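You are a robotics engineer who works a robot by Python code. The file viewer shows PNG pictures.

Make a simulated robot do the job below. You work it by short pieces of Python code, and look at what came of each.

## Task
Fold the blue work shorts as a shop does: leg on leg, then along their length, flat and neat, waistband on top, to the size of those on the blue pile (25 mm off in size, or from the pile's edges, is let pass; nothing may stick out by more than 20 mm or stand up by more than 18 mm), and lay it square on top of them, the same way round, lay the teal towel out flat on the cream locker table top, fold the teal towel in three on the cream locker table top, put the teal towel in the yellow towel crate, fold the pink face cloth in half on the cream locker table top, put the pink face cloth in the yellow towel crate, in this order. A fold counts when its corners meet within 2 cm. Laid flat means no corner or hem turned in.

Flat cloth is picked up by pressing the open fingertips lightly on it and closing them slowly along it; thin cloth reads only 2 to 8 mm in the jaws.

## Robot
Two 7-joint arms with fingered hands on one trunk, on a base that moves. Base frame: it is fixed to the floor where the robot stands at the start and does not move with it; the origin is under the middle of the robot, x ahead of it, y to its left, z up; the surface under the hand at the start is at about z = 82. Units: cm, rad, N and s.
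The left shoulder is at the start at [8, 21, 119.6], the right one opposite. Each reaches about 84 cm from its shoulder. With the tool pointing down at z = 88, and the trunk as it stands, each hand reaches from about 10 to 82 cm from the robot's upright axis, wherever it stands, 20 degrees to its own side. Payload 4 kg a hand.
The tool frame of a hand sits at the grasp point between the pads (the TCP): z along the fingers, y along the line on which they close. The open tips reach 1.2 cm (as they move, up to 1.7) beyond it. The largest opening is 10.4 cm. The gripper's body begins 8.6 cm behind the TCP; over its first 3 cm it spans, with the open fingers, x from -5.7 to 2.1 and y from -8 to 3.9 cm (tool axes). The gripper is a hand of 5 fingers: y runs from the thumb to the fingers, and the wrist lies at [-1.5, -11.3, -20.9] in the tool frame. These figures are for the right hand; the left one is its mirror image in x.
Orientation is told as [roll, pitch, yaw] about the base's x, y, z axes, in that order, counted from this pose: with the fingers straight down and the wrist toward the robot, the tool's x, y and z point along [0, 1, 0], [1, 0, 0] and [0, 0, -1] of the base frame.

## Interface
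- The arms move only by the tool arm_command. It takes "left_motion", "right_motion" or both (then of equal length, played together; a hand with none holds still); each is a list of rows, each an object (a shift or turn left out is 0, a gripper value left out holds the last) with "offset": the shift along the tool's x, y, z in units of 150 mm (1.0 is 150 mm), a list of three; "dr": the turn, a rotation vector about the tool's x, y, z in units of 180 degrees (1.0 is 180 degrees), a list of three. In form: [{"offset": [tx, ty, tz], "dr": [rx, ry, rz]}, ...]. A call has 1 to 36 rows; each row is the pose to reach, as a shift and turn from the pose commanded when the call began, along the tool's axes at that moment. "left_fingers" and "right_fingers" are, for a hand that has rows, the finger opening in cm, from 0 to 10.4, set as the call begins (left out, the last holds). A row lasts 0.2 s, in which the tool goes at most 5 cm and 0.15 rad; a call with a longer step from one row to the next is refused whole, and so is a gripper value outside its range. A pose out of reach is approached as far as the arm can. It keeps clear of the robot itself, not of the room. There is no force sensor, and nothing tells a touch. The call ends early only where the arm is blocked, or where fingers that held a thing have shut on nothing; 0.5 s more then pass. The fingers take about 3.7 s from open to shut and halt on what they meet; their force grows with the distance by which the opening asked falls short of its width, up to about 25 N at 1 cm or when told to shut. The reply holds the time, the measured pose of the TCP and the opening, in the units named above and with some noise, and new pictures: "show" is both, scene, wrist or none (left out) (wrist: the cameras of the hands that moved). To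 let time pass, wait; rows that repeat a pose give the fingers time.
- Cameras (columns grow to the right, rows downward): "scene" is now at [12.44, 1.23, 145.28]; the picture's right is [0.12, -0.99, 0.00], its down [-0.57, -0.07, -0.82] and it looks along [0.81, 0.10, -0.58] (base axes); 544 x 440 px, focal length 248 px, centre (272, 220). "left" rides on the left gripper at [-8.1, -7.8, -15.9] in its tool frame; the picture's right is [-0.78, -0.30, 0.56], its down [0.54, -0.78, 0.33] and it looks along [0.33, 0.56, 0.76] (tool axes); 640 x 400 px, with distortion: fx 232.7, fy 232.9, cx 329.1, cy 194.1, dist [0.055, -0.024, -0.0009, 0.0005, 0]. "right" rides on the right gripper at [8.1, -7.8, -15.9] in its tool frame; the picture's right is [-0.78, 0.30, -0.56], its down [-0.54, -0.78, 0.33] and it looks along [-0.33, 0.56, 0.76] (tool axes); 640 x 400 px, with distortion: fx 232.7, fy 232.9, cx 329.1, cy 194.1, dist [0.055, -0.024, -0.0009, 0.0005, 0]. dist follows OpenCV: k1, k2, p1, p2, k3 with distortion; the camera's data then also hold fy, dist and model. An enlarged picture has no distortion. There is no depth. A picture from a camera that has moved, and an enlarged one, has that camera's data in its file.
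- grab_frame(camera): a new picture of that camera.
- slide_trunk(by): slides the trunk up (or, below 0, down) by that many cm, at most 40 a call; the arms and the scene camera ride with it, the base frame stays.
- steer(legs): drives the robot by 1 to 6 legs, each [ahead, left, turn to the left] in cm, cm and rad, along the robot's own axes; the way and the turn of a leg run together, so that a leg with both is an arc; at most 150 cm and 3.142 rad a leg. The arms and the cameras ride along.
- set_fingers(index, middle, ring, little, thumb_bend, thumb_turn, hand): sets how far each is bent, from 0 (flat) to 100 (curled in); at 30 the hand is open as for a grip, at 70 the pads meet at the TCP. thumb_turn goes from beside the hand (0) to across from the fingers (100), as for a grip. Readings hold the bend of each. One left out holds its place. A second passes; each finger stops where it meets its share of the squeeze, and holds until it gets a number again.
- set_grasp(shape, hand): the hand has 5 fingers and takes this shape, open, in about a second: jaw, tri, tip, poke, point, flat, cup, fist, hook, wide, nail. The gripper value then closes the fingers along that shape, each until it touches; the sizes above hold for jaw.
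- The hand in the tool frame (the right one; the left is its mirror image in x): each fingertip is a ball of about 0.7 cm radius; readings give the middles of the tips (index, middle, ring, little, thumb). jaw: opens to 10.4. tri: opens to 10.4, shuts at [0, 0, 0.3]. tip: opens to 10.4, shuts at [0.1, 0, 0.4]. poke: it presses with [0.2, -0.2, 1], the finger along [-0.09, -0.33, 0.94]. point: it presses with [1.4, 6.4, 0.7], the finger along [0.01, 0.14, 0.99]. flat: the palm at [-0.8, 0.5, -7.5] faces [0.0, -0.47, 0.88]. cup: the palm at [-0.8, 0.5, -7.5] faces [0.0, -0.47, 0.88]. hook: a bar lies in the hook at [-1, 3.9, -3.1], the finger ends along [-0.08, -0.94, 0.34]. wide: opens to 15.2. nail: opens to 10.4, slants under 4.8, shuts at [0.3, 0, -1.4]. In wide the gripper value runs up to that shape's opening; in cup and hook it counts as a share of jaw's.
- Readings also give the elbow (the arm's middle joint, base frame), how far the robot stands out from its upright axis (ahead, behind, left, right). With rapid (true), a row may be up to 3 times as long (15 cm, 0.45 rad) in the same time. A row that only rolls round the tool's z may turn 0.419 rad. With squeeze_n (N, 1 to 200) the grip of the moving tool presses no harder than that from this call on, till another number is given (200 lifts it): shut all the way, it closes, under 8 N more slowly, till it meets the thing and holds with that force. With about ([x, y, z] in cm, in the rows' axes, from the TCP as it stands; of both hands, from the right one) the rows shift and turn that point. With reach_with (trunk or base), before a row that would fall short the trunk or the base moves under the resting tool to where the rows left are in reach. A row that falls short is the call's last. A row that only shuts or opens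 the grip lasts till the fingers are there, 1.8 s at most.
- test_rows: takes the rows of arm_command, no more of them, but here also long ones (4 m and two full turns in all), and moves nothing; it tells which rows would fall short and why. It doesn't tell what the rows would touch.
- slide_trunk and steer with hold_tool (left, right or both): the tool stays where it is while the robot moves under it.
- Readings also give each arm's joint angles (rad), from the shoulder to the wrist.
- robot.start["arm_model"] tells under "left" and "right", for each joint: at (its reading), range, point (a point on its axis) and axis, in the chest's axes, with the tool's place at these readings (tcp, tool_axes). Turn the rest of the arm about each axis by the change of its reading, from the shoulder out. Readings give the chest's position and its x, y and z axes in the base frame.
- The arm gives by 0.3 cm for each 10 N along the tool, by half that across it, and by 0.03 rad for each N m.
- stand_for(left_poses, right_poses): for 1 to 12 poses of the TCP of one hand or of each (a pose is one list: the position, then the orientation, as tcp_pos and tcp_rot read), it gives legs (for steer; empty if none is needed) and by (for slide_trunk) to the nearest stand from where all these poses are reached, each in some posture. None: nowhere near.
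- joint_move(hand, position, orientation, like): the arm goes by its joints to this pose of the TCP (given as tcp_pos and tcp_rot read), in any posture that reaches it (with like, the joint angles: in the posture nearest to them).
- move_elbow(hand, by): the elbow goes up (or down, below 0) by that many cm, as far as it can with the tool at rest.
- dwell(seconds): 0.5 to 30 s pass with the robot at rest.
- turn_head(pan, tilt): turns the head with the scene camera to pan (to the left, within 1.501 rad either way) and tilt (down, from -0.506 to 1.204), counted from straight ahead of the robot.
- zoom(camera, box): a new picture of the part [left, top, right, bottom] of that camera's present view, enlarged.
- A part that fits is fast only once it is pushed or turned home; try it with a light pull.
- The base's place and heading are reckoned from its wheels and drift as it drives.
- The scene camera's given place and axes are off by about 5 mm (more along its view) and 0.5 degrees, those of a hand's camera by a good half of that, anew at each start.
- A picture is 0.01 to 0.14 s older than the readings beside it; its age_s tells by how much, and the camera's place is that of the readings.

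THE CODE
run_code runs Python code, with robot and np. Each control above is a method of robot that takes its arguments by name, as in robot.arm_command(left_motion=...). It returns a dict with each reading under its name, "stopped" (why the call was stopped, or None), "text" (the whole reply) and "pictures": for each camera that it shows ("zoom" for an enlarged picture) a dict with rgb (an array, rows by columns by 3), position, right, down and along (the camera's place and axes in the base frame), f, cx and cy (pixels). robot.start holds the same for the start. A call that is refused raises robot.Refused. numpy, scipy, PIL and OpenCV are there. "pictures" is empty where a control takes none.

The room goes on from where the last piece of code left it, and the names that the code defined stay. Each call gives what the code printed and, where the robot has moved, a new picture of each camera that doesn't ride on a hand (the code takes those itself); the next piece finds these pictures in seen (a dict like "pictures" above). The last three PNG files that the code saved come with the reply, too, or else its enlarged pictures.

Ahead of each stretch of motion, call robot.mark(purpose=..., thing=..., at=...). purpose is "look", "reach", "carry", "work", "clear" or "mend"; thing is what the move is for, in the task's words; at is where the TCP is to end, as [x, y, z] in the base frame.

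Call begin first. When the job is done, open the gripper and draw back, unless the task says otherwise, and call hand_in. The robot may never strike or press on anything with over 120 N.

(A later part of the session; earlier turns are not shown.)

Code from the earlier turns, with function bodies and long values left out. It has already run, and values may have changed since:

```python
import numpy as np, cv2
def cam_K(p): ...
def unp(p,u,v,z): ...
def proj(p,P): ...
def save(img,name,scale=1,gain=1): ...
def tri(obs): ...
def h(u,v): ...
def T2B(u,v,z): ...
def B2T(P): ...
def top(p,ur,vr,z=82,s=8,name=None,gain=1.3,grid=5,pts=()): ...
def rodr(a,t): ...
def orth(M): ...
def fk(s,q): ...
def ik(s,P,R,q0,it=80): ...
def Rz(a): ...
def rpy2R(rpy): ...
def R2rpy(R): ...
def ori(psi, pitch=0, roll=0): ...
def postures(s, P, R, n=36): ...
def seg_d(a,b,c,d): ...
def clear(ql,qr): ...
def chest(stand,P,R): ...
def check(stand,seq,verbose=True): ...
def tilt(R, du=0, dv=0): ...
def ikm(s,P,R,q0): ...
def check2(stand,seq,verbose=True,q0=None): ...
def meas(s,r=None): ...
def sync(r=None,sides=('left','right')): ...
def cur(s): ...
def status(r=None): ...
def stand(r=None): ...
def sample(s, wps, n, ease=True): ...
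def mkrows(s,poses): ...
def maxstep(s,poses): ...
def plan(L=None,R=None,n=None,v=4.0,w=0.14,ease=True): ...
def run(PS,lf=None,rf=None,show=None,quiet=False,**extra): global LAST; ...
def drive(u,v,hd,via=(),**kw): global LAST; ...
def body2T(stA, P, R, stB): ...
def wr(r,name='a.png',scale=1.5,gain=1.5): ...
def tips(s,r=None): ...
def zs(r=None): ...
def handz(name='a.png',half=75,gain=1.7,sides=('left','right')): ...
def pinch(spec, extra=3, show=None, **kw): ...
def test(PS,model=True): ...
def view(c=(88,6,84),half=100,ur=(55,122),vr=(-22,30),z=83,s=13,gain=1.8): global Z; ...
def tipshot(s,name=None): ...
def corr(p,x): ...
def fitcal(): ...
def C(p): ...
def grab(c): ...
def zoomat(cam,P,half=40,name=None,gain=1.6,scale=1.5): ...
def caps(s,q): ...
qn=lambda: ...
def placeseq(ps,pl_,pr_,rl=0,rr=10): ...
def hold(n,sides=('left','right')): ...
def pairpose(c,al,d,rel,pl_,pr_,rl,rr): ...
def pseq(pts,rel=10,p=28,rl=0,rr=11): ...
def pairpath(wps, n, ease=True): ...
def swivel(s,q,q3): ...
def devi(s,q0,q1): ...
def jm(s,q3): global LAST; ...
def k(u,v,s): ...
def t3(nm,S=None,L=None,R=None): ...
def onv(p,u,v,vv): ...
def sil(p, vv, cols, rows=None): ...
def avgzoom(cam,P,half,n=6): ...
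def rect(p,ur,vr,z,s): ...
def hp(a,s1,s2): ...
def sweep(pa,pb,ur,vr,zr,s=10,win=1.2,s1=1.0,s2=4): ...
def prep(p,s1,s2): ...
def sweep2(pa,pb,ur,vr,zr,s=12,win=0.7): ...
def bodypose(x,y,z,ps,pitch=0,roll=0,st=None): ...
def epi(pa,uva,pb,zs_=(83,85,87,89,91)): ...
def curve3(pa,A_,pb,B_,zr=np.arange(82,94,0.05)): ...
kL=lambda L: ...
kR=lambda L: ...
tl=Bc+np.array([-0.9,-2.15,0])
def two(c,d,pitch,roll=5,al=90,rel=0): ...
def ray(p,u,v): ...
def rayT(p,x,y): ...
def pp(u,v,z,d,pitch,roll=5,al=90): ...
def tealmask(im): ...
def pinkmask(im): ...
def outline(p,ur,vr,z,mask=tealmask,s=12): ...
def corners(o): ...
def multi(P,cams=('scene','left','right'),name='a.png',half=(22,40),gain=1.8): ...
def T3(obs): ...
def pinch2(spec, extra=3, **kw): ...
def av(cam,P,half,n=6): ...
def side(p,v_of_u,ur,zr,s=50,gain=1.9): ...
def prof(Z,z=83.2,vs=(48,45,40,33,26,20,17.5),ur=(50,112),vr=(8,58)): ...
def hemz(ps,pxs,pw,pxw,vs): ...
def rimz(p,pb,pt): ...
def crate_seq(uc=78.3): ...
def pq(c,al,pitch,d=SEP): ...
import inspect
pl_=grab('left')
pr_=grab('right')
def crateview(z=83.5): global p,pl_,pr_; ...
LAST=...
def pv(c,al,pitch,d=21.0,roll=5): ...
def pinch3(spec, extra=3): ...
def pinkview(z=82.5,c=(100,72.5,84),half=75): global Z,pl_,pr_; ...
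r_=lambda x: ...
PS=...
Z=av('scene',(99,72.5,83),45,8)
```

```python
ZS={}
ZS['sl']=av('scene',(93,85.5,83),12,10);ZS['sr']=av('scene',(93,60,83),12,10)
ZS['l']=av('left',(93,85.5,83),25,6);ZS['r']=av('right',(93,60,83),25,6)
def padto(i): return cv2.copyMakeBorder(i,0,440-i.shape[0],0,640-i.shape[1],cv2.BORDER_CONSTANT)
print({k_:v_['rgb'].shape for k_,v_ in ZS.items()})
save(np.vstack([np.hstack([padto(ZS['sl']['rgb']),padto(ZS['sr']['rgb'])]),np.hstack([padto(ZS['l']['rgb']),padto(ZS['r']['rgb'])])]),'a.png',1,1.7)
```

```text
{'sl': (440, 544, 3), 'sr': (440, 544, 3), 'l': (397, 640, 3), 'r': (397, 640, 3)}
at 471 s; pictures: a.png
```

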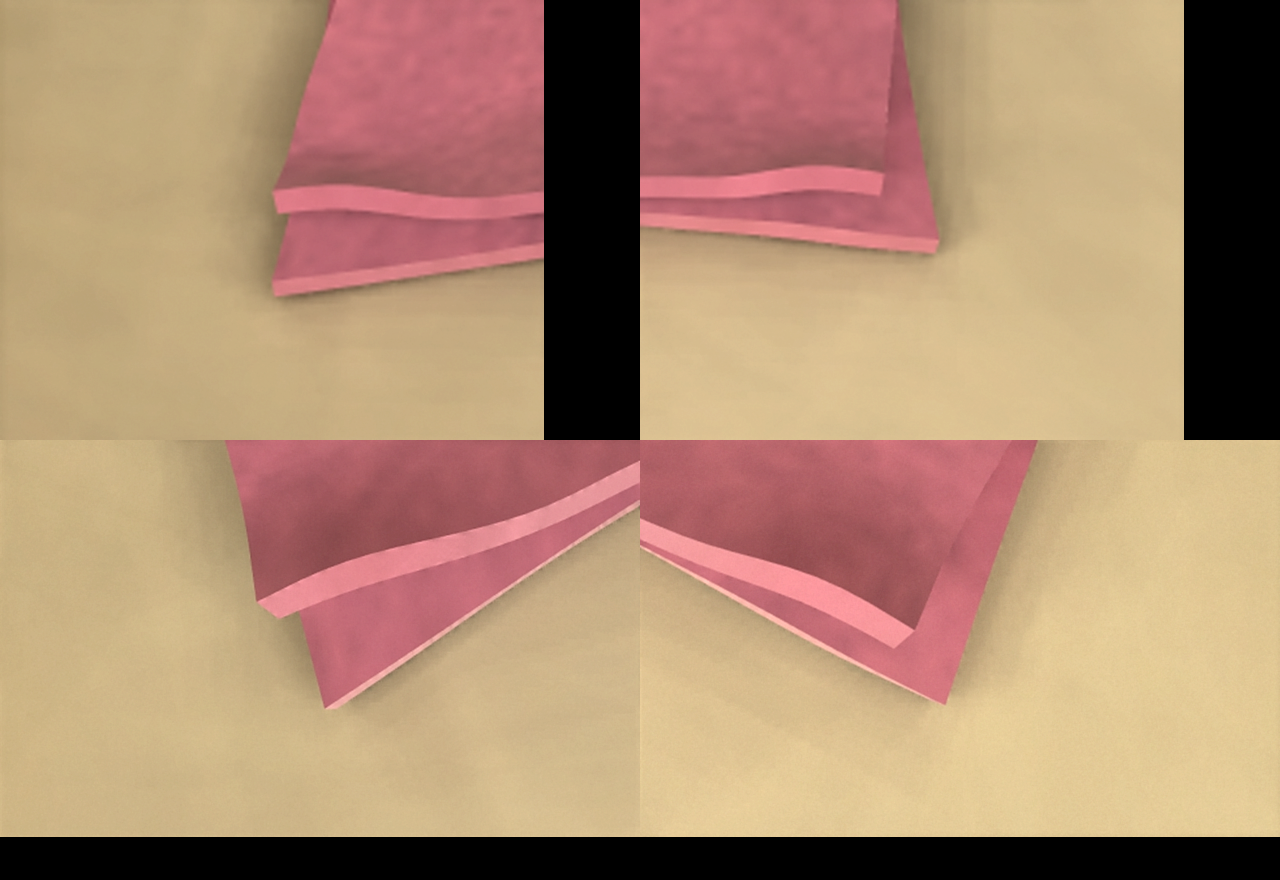

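```python
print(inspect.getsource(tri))
tl=T3([(ZS['sl'],(275,202)),(ZS['l'],(267,610-440))]);bl=T3([(ZS['sl'],(274,289)),(ZS['l'],(330,709-440))])
tr_=T3([(ZS['sr'],(883-640,184)),(ZS['r'],(905-640,639-440))]);br=T3([(ZS['sr'],(938-640,246)),(ZS['r'],(942-640,704-440))])
print(tl,bl,tr_,br)
print('left',tl[0]-bl[0],np.linalg.norm(tl[0]-bl[0]),'right',tr_[0]-br[0],np.linalg.norm(tr_[0]-br[0]))
```

```text
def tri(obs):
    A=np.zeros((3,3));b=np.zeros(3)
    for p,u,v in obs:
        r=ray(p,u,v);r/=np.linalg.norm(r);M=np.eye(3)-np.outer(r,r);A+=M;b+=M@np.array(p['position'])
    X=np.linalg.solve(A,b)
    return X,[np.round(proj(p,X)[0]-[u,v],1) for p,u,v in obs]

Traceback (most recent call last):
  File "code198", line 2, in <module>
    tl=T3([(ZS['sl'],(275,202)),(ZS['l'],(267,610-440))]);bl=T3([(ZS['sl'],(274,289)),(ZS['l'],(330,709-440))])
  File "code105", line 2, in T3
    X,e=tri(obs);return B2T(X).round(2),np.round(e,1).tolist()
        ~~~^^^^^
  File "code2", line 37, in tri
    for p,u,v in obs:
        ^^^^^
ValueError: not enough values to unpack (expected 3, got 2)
at 471 s; pictures: none, as the robot has not moved
```

```python
tl=T3([(ZS['sl'],275,202),(ZS['l'],267,170)]);bl=T3([(ZS['sl'],274,289),(ZS['l'],330,269)])
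tr_=T3([(ZS['sr'],243,184),(ZS['r'],265,199)]);br=T3([(ZS['sr'],298,246),(ZS['r'],302,264)])
print(tl,bl,tr_,br)
print('left',tl[0]-bl[0],np.linalg.norm(tl[0]-bl[0]),'right',tr_[0]-br[0],np.linalg.norm(tr_[0]-br[0]))
```

```text
(array([93.42, 85.7 , 83.48]), [[-8.2, -3.5], [12.9, -0.6]]) (array([92.32, 85.72, 82.46]), [[-9.1, -3.6], [14.1, -0.9]]) (array([92.83, 60.96, 84.32]), [[-9.3, 2.5], [14.5, 2.8]]) (array([92.41, 59.89, 83.07]), [[-8.9, 2.7], [13.5, 2.2]])
left [ 1.1  -0.02  1.02] 1.5002666429671891 right [0.42 1.07 1.25] 1.698175491520238
at 471 s; pictures: none, as the robot has not moved
```

```python
for nm,q in(('l',pl_),('r',pr_),('s',Z)):
    o=outline(q,(88,110),(55,90),83.2,mask=pinkmask)
    print(nm,[round(o[abs(o[:,1]-v)<0.4][:,0].max(),2) for v in(84,82.8,72,61.8,60.5)],o[o[:,0]>103][:,1].min().round(2),o[o[:,0]>103][:,1].max().round(2))
S0=stand()
for STp in [(38,68,76,119),(38,68,73,119),(38,70,70,119),(38,68,76,124),(37,66,73,119)]:
  for pit in(-8,):
    seqB=[two((78.5,v,z),21,pt,5,180) for v,z,pt in[(100,102,0),(102,97,pit),(106,93.5,pit),(110,90,pit),(113,86,-12)]]
    hand0=[body2T(STp,*seqB[0][i],S0) for i in(0,1)]
    cE=(hand0[0][0]+hand0[1][0])/2;alE=np.degrees(np.arctan2(*(hand0[0][0]-hand0[1][0])[[1,0]]))
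    PSa=pairpath([(0,pv((103.5,72.3,83.5),90,-12)),(0.3,pv((97,72.3,94),90,-6)),(0.6,pv((93,60,101),97,-2)),(1,pv(cE,alE,0))],16)
    ql,qr=qn();out=[]
    for (a,b),st in[(x,S0) for x in zip(PSa['left'],PSa['right'])]+[(x,STp) for x in seqB]:
        ql,el=ikm('left',*chest(st,*a),ql);qr,er=ikm('right',*chest(st,*b),qr);out.append((el,er,clear(ql,qr),*ql,*qr))
    out=np.array(out);print(STp,cE.round(1),'err',out[:,:2].max(0).round(2),'clr',out[:,2].min().round(1));print(out[[15,17,20],3:].round(2))
```

```text
l [np.float64(105.71), np.float64(105.79), np.float64(105.96), np.float64(105.62), np.float64(105.71)] 59.21 85.62
r [np.float64(105.12), np.float64(105.21), np.float64(105.38), np.float64(105.04), np.float64(105.21)] 59.29 85.62
s [np.float64(105.54), np.float64(105.62), np.float64(105.96), np.float64(105.62), np.float64(105.71)] 59.12 85.29
(38, 68, 76, 119) [ 85.3  41.2 102. ] err [0.03 0.05] clr 1.9
[[-0.51  1.74 -1.66  1.27  1.14 -1.74  2.    1.23  0.93 -0.58  1.68  1.09 -1.83 -0.3 ]
 [-0.44  1.63 -1.66  1.22  1.16 -1.6   1.93  1.16  0.91 -0.68  1.57  0.98 -1.79 -0.31]
 [-0.38  1.42 -1.73  0.86  1.11 -1.27  1.64  0.87  0.93 -0.78  1.09  0.85 -1.43 -0.37]]
(38, 68, 73, 119) [ 86.9  43.3 102. ] err [0.04 0.05] clr 1.9
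[[-0.46  1.74 -1.66  1.31  1.15 -1.76  2.04  1.16  0.95 -0.6   1.66  1.09 -1.81 -0.29]
 [-0.38  1.63 -1.66  1.26  1.16 -1.62  1.97  1.09  0.93 -0.7   1.54  0.98 -1.77 -0.3 ]
 [-0.3   1.43 -1.74  0.93  1.1  -1.29  1.69  0.79  0.96 -0.79  1.05  0.87 -1.41 -0.36]]
(38, 70, 70, 119) [ 86.5  44.9 102. ] err [0.04 0.05] clr 1.9
[[-0.44  1.74 -1.65  1.37  1.17 -1.81  2.11  1.13  0.94 -0.61  1.68  1.11 -1.81 -0.29]
 [-0.35  1.64 -1.65  1.33  1.17 -1.66  2.05  1.06  0.93 -0.72  1.57  1.   -1.77 -0.3 ]
 [-0.23  1.43 -1.76  1.05  1.09 -1.33  1.79  0.76  0.94 -0.81  1.08  0.87 -1.42 -0.35]]
(38, 68, 76, 124) [ 85.3  41.2 102. ] err [0.04 0.05] clr 1.9
[[-0.51  1.74 -1.66  1.27  1.14 -1.74  2.    1.23  0.93 -0.58  1.68  1.09 -1.83 -0.3 ]
 [-0.45  1.55 -1.72  1.2   1.1  -1.53  1.98  1.19  0.79 -0.73  1.56  0.9  -1.71 -0.39]
 [-0.41  1.34 -1.77  0.77  1.09 -1.18  1.65  0.85  0.86 -0.79  1.02  0.83 -1.33 -0.43]]
(37, 66, 73, 119) [ 89.1  43.  102. ] err [0.05 0.05] clr 1.9
[[-0.45  1.74 -1.66  1.24  1.13 -1.72  1.97  1.11  0.98 -0.61  1.58  1.08 -1.76 -0.3 ]
 [-0.38  1.63 -1.66  1.18  1.16 -1.59  1.9   1.04  0.98 -0.7   1.45  0.98 -1.73 -0.31]
 [-0.34  1.42 -1.72  0.8   1.12 -1.26  1.6   0.72  1.02 -0.77  0.91  0.89 -1.37 -0.39]]
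at 471 s; pictures: none, as the robot has not moved
```

```python
GL=np.array([105.4,82.9,83.58]);GR=np.array([105.1,61.9,83.64])
robot.mark(purpose='reach',thing='pink face cloth',at=T2B(*GL).tolist())
PS=plan(L=[(0.6,GL+[-0.2,0,3],ori(0,-8,-5)),(1,GL,ori(0,-8,-5))],R=[(0.6,GR+[-0.2,0,3],ori(0,-8,5)),(1,GR,ori(0,-8,5))],n=9)
test(PS);run(PS,lf=4.7,rf=4.7)
print(tips('left'),tips('right'))
handz(half=70)
Z=zoomat('scene',(101,72.5,84),52,'b.png',1.6,2)
```

```text
n [9, 9] [array([1.79, 0.05]), array([1.74, 0.05])] every row is in reach
model err 0.0 0.0 min clr 1.9 at 6
t 473.2 stopped None stand [44.32 72.51] 0.3 chest z 119.19
left T [105.37  82.92  83.61] err [-0.03  0.02  0.03] rerr 0.007 w 4.42 psi 0 z [-0.14 -0.08 -0.99] elb [ 77.85 108.4  113.4 ] q [ 0.45  1.36 -1.77  1.21  1.05 -0.92  1.  ]
right T [105.17  61.91  83.71] err [0.07 0.01 0.07] rerr 0.009 w 4.35 psi 0 z [-0.13  0.09 -0.99] elb [72.1  42.55 98.4 ] q [ 0.37  0.84 -0.95  1.24  0.46 -1.29  0.58]
[[108.45  82.24  82.88]
 [108.32  83.97  82.8 ]
 [108.45  85.58  82.94]
 [108.78  87.18  84.05]
 [102.23  82.85  83.71]] [[108.12  62.51  82.99]
 [108.07  60.8   82.93]
 [108.22  59.11  83.07]
 [108.51  57.48  84.11]
 [101.99  61.83  83.79]]
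at 473 s; pictures: scene, a.png, b.png
```

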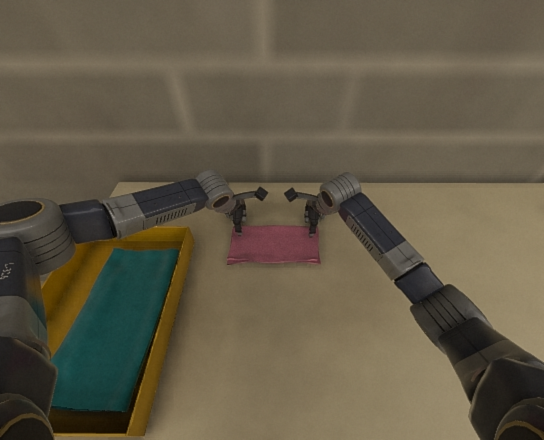

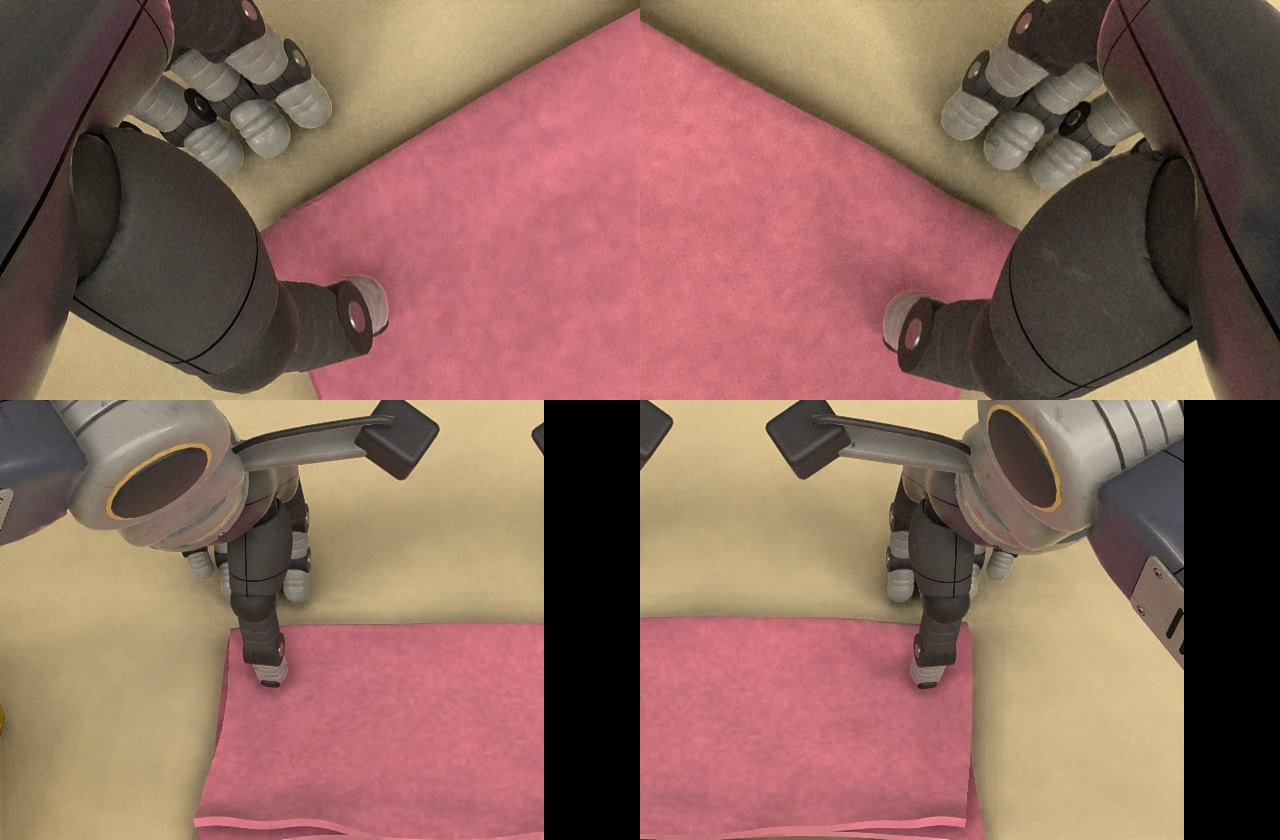

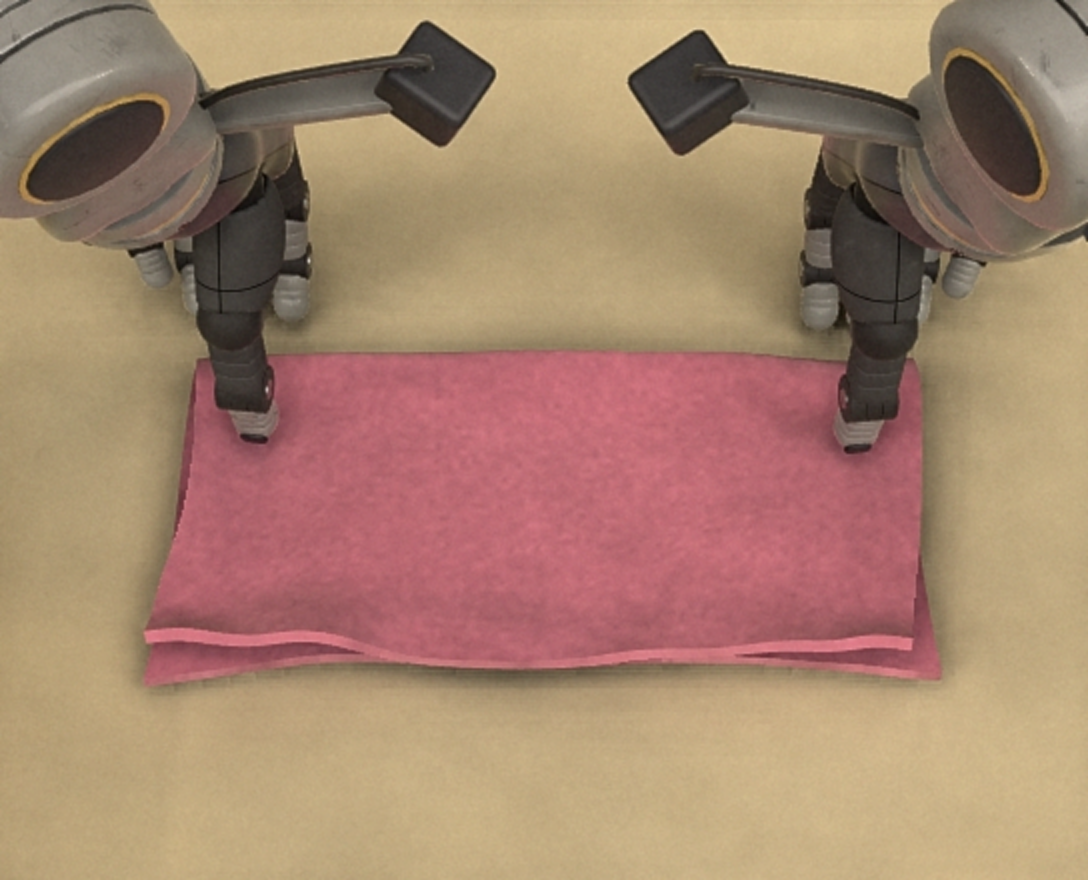

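```python
def pinch4(spec,extra=3):
    # side -> (shift, z0, z1, psi, pitch0, pitch1, roll)
    n=max(int(np.ceil(LAST[s+'_grip_width']/2.8/0.2)) for s in spec);PS={}
    for s,(d,z0,z1,ps,p0,p1,ro) in spec.items():
        P,R=cur(s);y=np.array([np.cos(np.radians(ps)),np.sin(np.radians(ps)),0]);ns=LAST[s+'_grip_width']/2.8/0.2;PS[s]=[]
        for i in range(n+extra):
            a=min(1,(i+1)/ns);PS[s].append((np.r_[(P+y*d*a)[:2],z0+(z1-z0)*a],ori(ps,p0+(p1-p0)*a*a,ro)))
    return run(PS,lf=0 if 'left' in spec else None,rf=0 if 'right' in spec else None,quiet=True)
pinch4({'left':(-2.0,83.5,83.4,0,-8,-15,-5),'right':(-1.95,83.56,83.46,0,-8,-15,5)})
status();print(LAST['left_fingertips'],LAST['right_fingertips'])
handz(half=70)
Z=zoomat('scene',(101,72.5,84),52,'b.png',1.6,2)
```

```text
t 475.9 stopped None stand [44.31 72.5 ] 0.3 chest z 119.18
left T [103.37  82.85  83.41] err [-0.03 -0.05  0.01] rerr 0.005 w 0.0 psi 0 z [-0.26 -0.08 -0.96] elb [ 78.02 107.92 113.2 ] q [ 0.43  1.36 -1.74  1.18  1.18 -1.02  0.91]
right T [103.18  61.98  83.52] err [0.03 0.08 0.06] rerr 0.009 w 0.0 psi 0 z [-0.25  0.1  -0.96] elb [72.76 42.79 98.9 ] q [ 0.35  0.87 -0.93  1.21  0.55 -1.4   0.56]
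[[-0.71, 0.64, 0.36], [1.01, 0.52, 0.49], [2.87, -0.11, 0.05], [4.24, 0.17, -1.31], [-0.22, -0.92, 0.22]] [[0.62, 0.25, 0.42], [-0.92, 0.2, 0.37], [-2.76, 0.0, -0.06], [-4.27, 0.18, -1.21], [0.08, -1.11, 0.4]]
at 476 s; pictures: scene, a.png, b.png
```

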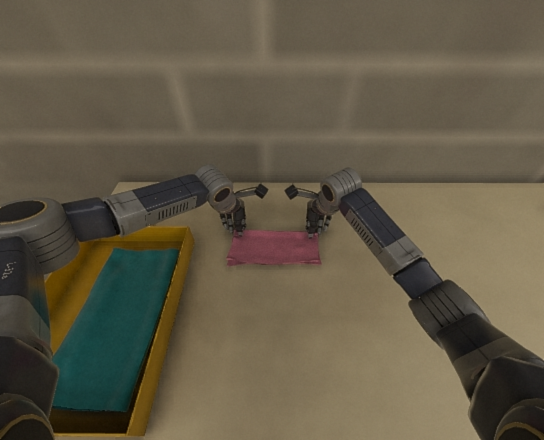

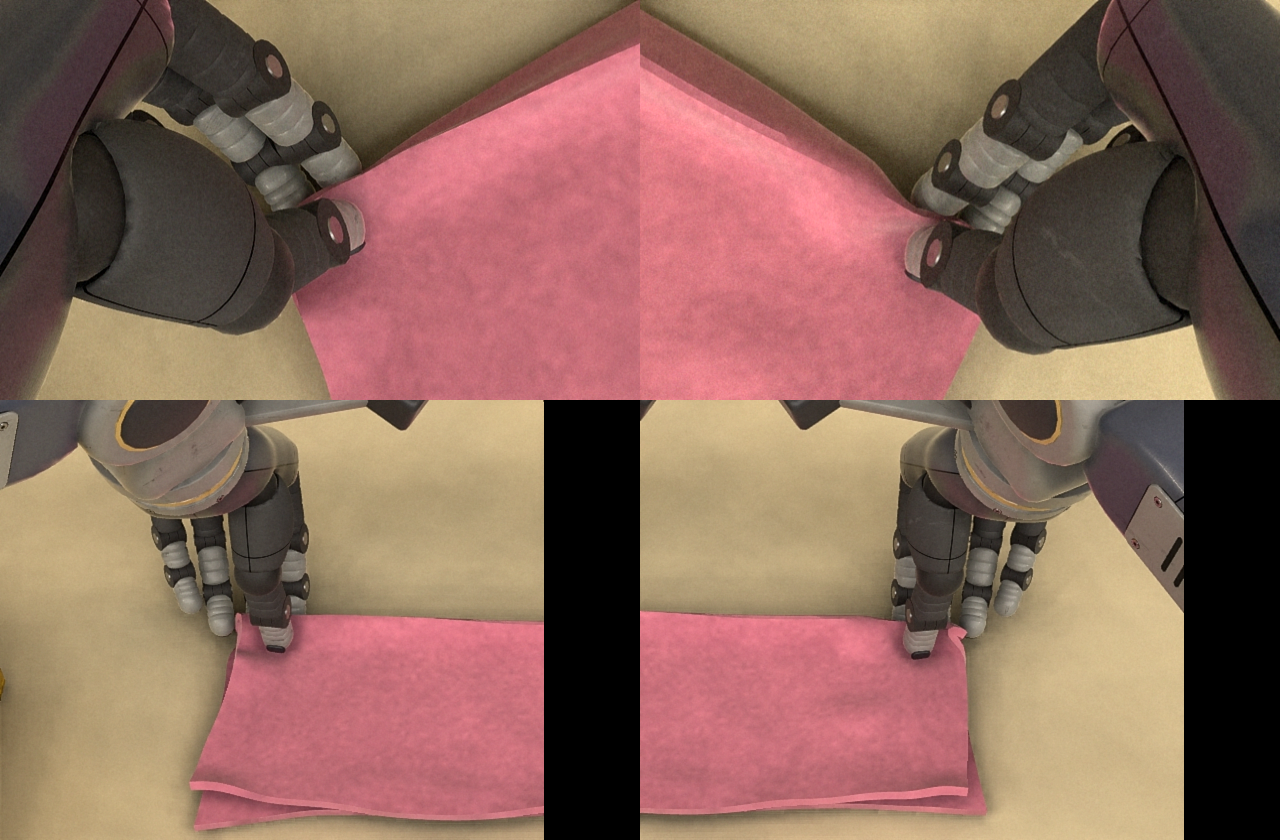

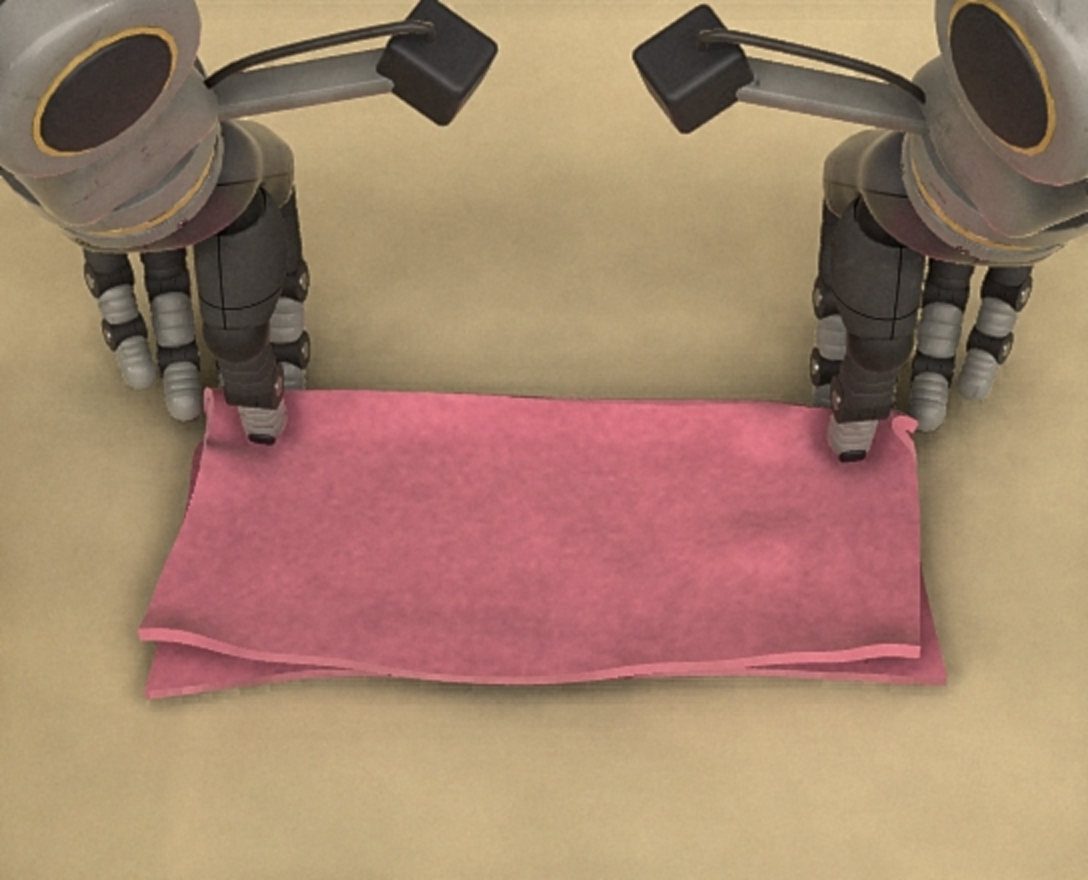

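```python
robot.mark(purpose='carry',thing='pink face cloth',at=T2B(78.5,113,86).tolist())
c0=(cur('left')[0]+cur('right')[0])/2
PS=pairpath([(0,pv(c0,89.3,-15)),(0.5,pv((101.5,72.4,89.5),89.5,-12,20.9)),(1,pv((97.5,72.4,96),90,-8,20.9))],8)
test(PS);run(PS)
print(LAST['left_fingertips'],LAST['right_fingertips'])
handz(half=110)
Z=zoomat('scene',(98,72.5,90),62,'b.png',1.6,2)
```

```text
n [8, 8] [array([2.38, 0.02]), array([2.36, 0.02])] every row is in reach
model err 0.0 0.0 min clr 1.8 at 3
t 478.1 stopped None stand [44.32 72.51] 0.3 chest z 119.07
left T [97.43 82.85 95.9 ] err [-0.07  0.   -0.1 ] rerr 0.006 w 0.0 psi 0 z [-0.14 -0.09 -0.99] elb [ 75.38 112.93 120.3 ] q [ 0.62  1.61 -1.64  1.66  1.18 -1.2   1.16]
right T [97.5  61.87 95.84] err [ 0.   -0.08 -0.16] rerr 0.004 w 0.0 psi 0 z [-0.14  0.09 -0.99] elb [ 72.78  40.35 100.2 ] q [ 0.45  0.93 -0.9   1.68  0.56 -1.73  0.7 ]
[[-0.83, 0.57, 0.48], [0.89, 0.42, 0.49], [2.87, -0.11, 0.05], [4.24, 0.17, -1.31], [-0.22, -0.8, 0.18]] [[0.61, 0.33, 0.42], [-1.3, 0.26, 0.38], [-2.76, 0.0, -0.06], [-4.27, 0.18, -1.21], [0.08, -1.11, 0.4]]
at 479 s; pictures: scene, a.png, b.png
```

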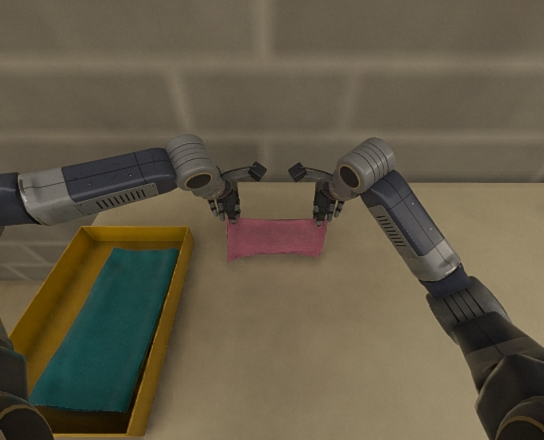

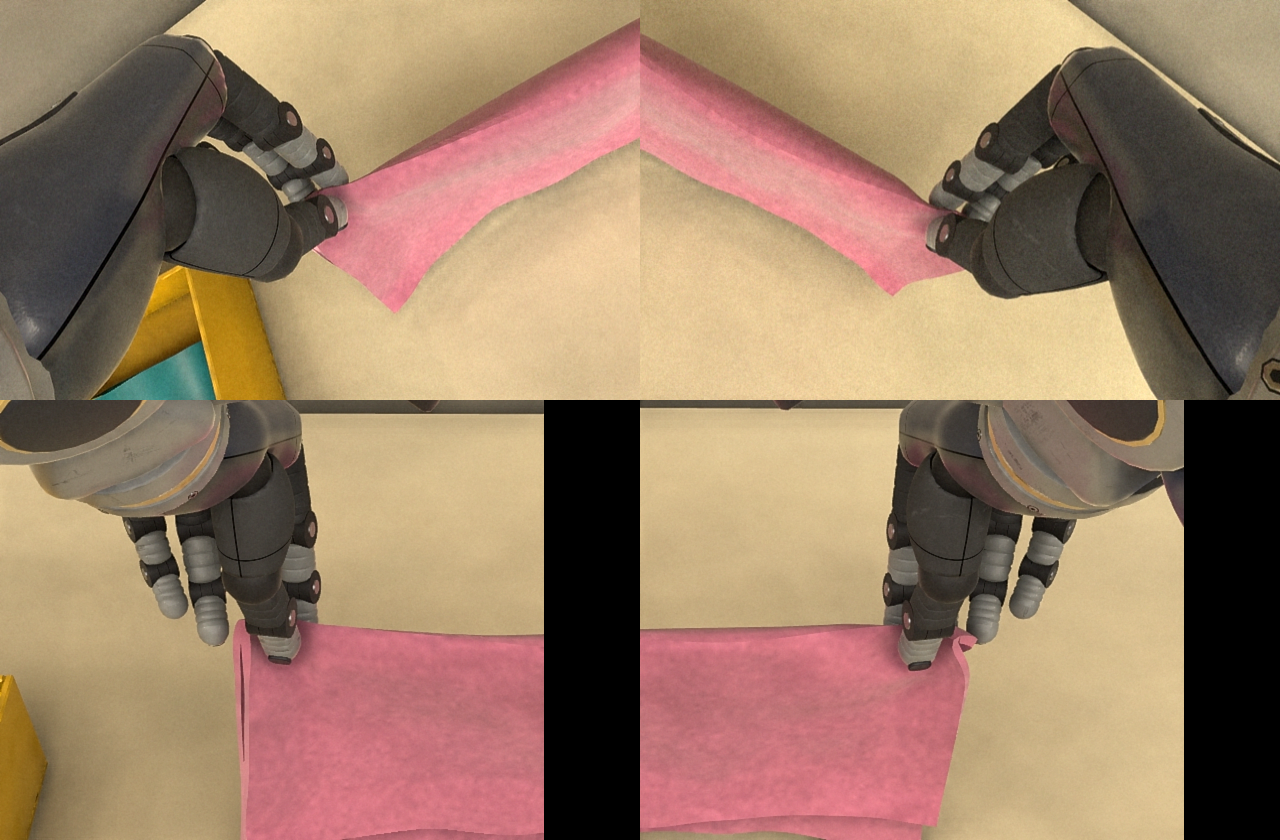

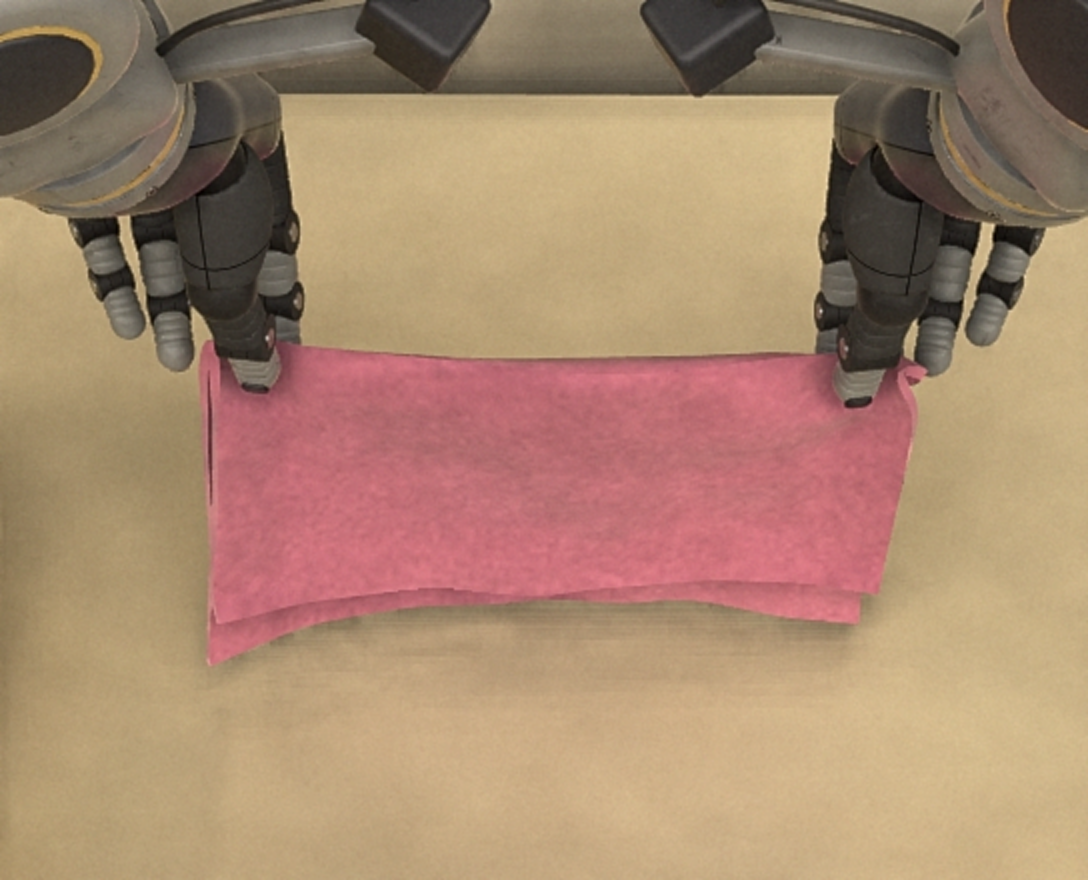

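```python
robot.mark(purpose='carry',thing='pink face cloth',at=T2B(78.5,101,104).tolist())
STp=(38,68,74,119);S0=stand()
hb=two((78.5,101.5,104),20.9,0,5,180);hand0=[body2T(STp,*hb[i],S0) for i in(0,1)]
cE=(hand0[0][0]+hand0[1][0])/2;alE=np.degrees(np.arctan2(*(hand0[0][0]-hand0[1][0])[[1,0]]));print(cE,alE)
PS=pairpath([(0,pv((97.5,72.4,96),90,-8,20.9)),(0.5,pv((93,59,101.5),97.5,-3,20.9)),(1,pv(cE,alE,0,20.9))],13)
ok=test(PS)
if ok:
    run(PS)
    print(LAST['left_fingertips'],LAST['right_fingertips'])
    handz(half=110)
```

```text
[ 87.83  43.03 104.  ] 106.29132230409127
n [13, 13] [array([3.51, 0.03]), array([3.23, 0.03])] every row is in reach
model err 0.0 0.0 min clr 1.8 at 2
t 483.1 stopped None stand [44.32 72.51] 0.3 chest z 119.1
left T [ 84.87  53.02 103.88] err [-0.03 -0.04 -0.12] rerr 0.007 w 0.0 psi 16 z [ 0.02 -0.08 -1.  ] elb [ 79.48  82.65 125.1 ] q [-0.46  1.77 -1.63  1.28  1.15 -1.76  1.97]
right T [ 90.74  32.88 103.78] err [-0.03 -0.12 -0.22] rerr 0.008 w 0.0 psi 16 z [-0.03  0.09 -1.  ] elb [ 60.78  28.44 102.1 ] q [ 1.18  1.02 -0.63  1.64  1.15 -1.79 -0.24]
[[-0.83, 0.57, 0.48], [0.89, 0.42, 0.49], [2.87, -0.11, 0.05], [4.24, 0.17, -1.31], [-0.11, -0.81, 0.22]] [[0.61, 0.33, 0.42], [-1.3, 0.26, 0.38], [-2.76, 0.0, -0.06], [-4.27, 0.18, -1.21], [0.11, -1.06, 0.34]]
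at 484 s; pictures: scene, a.png
```

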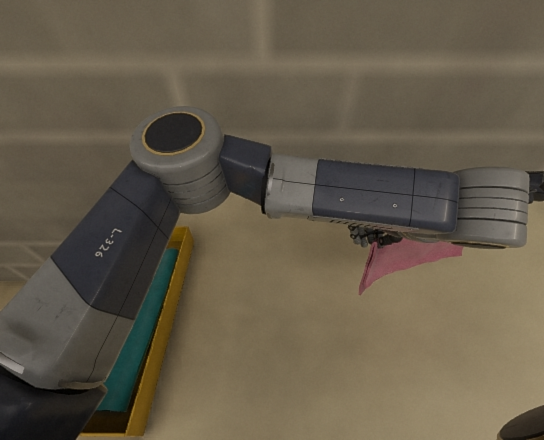

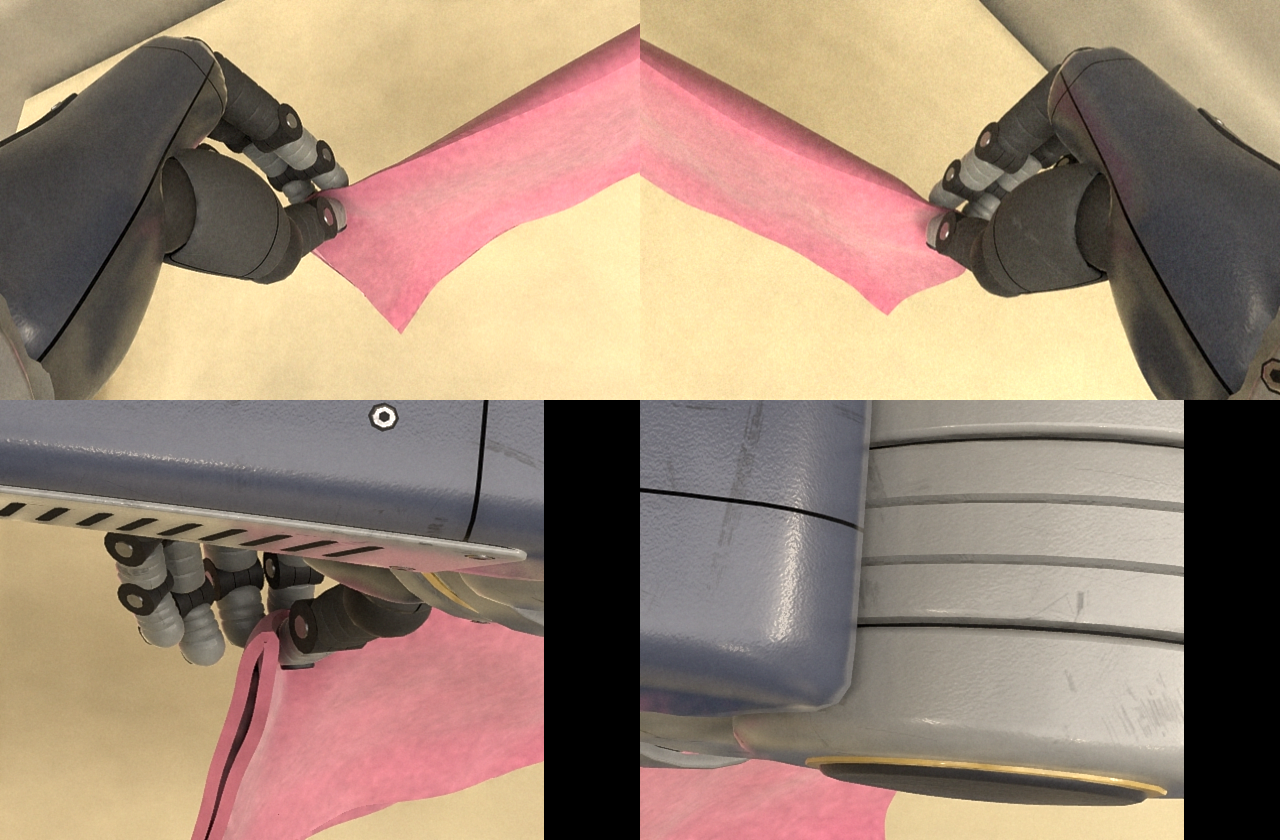

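```python
drive(38,68,75.5,via=[(39,70.5,35)])
r=robot.turn_head(pan=-0.45,tilt=0.9);LAST=r
print(LAST['left_fingertips'],LAST['right_fingertips'])
crateview(89)
```

```text
legs [[-5.76 -0.31  0.61]
 [-2.68 -0.62  0.71]]
t 487.8 stopped None stand [37.6  68.23] 73.8 chest z 119.1
left T [ 68.25 101.55 103.88] err [0. 0. 0.] rerr 0.0 w 0.0 psi 90 z [ 0.08 -0.   -1.  ] elb [ 38.42 104.65 125.1 ] q [-0.47  1.77 -1.63  1.27  1.15 -1.77  1.98]
right T [ 89.22 101.57 103.78] err [0. 0. 0.] rerr 0.0 w 0.0 psi 90 z [-0.09  0.   -1.  ] elb [ 84.92  71.53 102.  ] q [ 1.19  1.02 -0.63  1.64  1.16 -1.79 -0.25]
[[-0.8, 0.48, 0.52], [0.85, 0.57, 0.63], [2.87, -0.11, 0.05], [4.24, 0.17, -1.31], [0.08, -0.69, 0.14]] [[0.69, 0.37, 0.47], [-1.25, 0.18, 0.33], [-2.76, 0.0, -0.06], [-4.27, 0.18, -1.21], [0.16, -0.96, 0.44]]
at 489 s; pictures: scene, c.png, b.png, a.png
```

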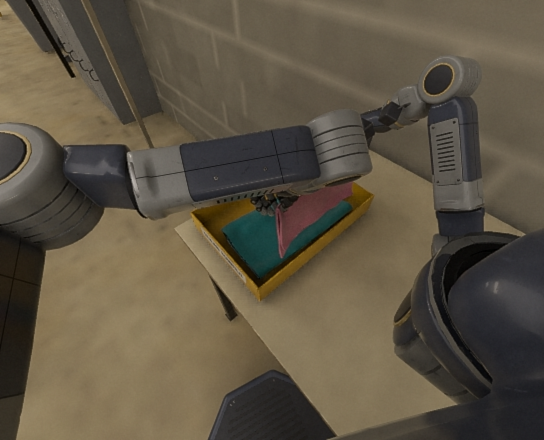

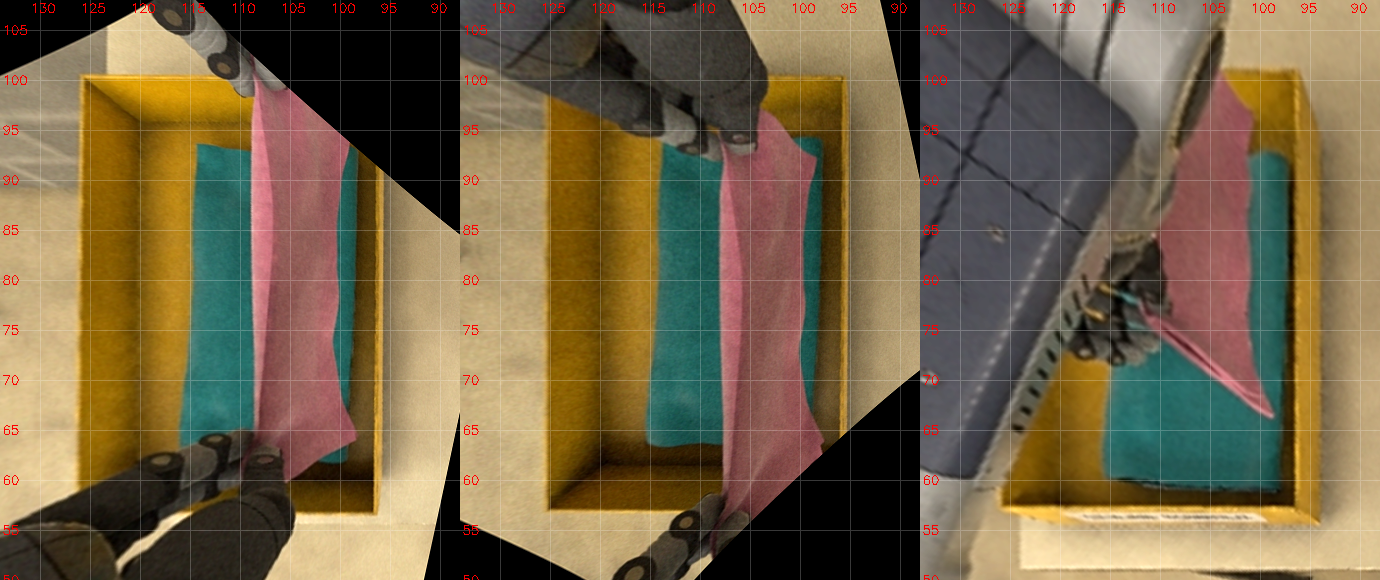

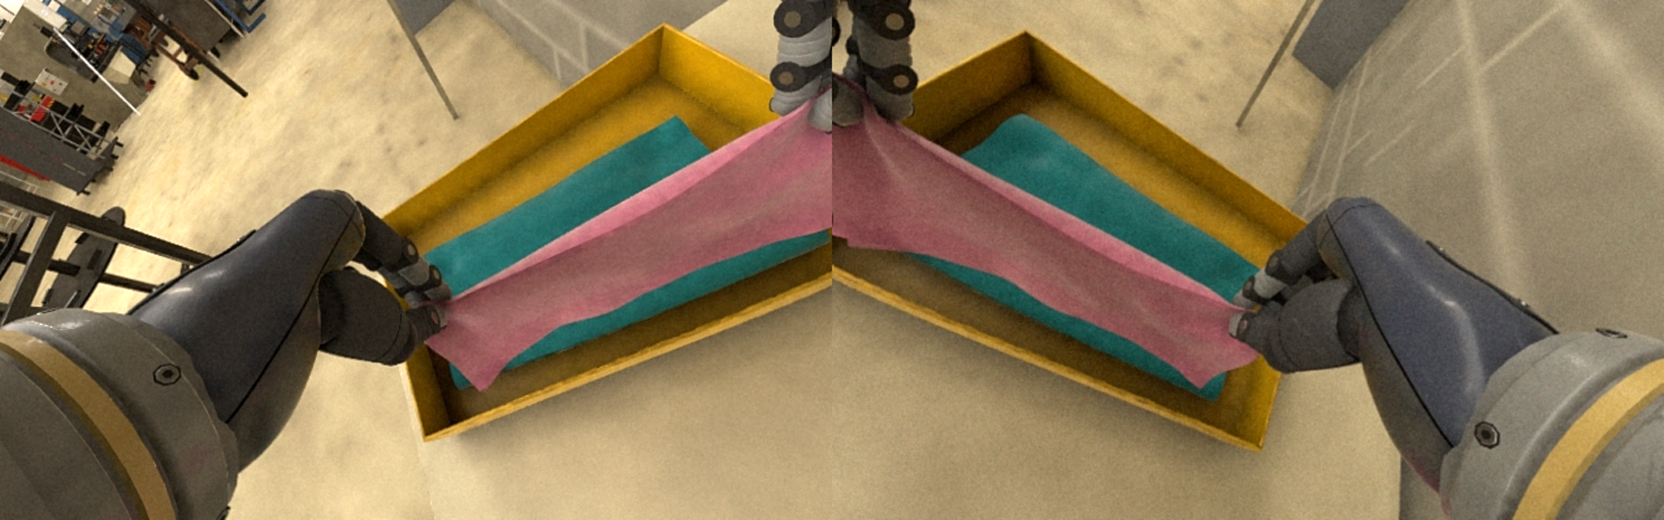

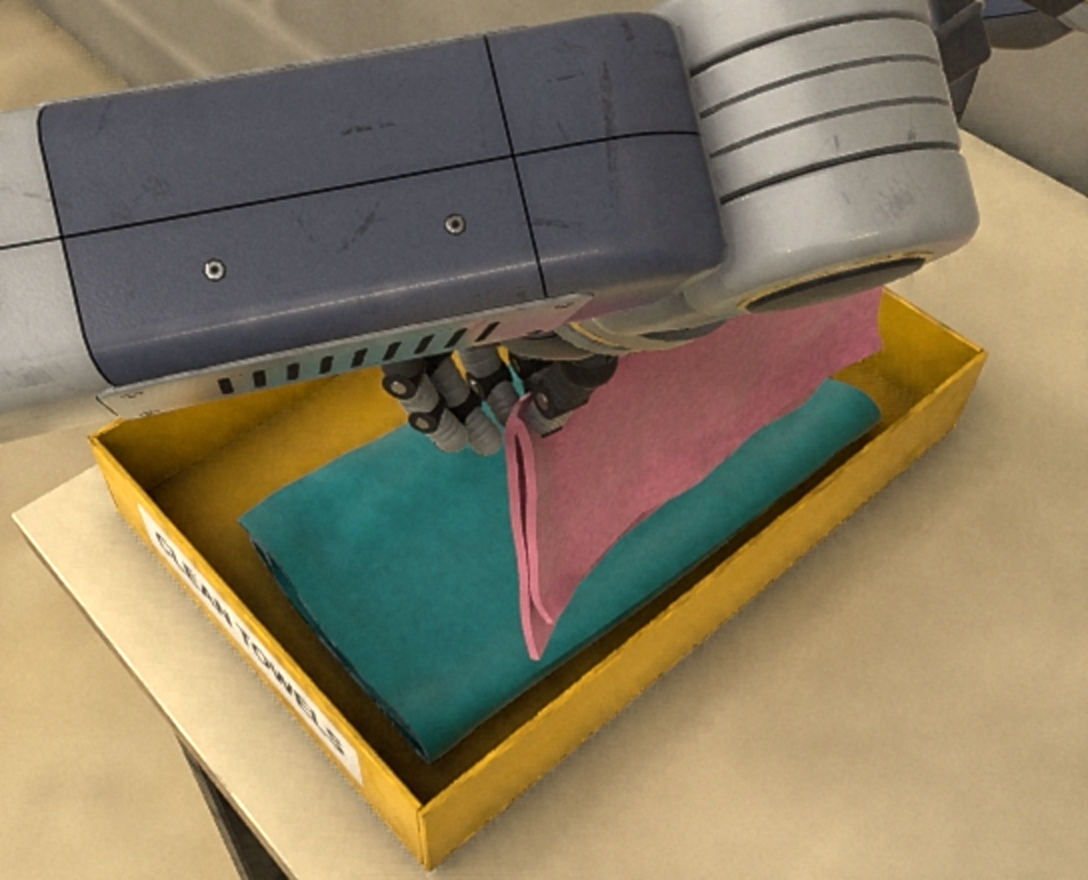

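```python
UC=78.6
robot.mark(purpose='carry',thing='pink face cloth',at=T2B(UC,114.5,86.3).tolist())
c0=(cur('left')[0]+cur('right')[0])/2
W=[(0,pv(c0,180,0,20.95)),(0.3,pv((UC,101.8,99.8),180,-4,20.9)),(0.6,pv((UC,104.6,96.0),180,-8,20.9)),(1,pv((UC,109.5,92.3),180,-11,20.9))]
PS=pairpath(W,9);ok=test(PS)
if ok: run(PS)
crateview(84.3)
```

```text
n [9, 9] [array([2.57, 0.04]), array([2.57, 0.04])] every row is in reach
model err 0.0 0.0 min clr 1.8 at 2
t 491.6 stopped None stand [37.6  68.23] 73.8 chest z 119.06
left T [ 68.14 109.53  92.24] err [-0.01  0.03 -0.06] rerr 0.005 w 0.0 psi 90 z [ 0.09 -0.19 -0.98] elb [ 35.23 107.66 118.4 ] q [-0.32  1.54 -1.69  1.09  1.13 -1.45  1.79]
right T [ 89.06 109.51  92.24] err [ 0.01  0.01 -0.06] rerr 0.004 w 0.0 psi 90 z [-0.09 -0.19 -0.98] elb [ 83.69  76.51 101.4 ] q [ 0.96  0.99 -0.81  1.31  0.95 -1.58 -0.28]
at 492 s; pictures: scene, c.png, b.png, a.png
```

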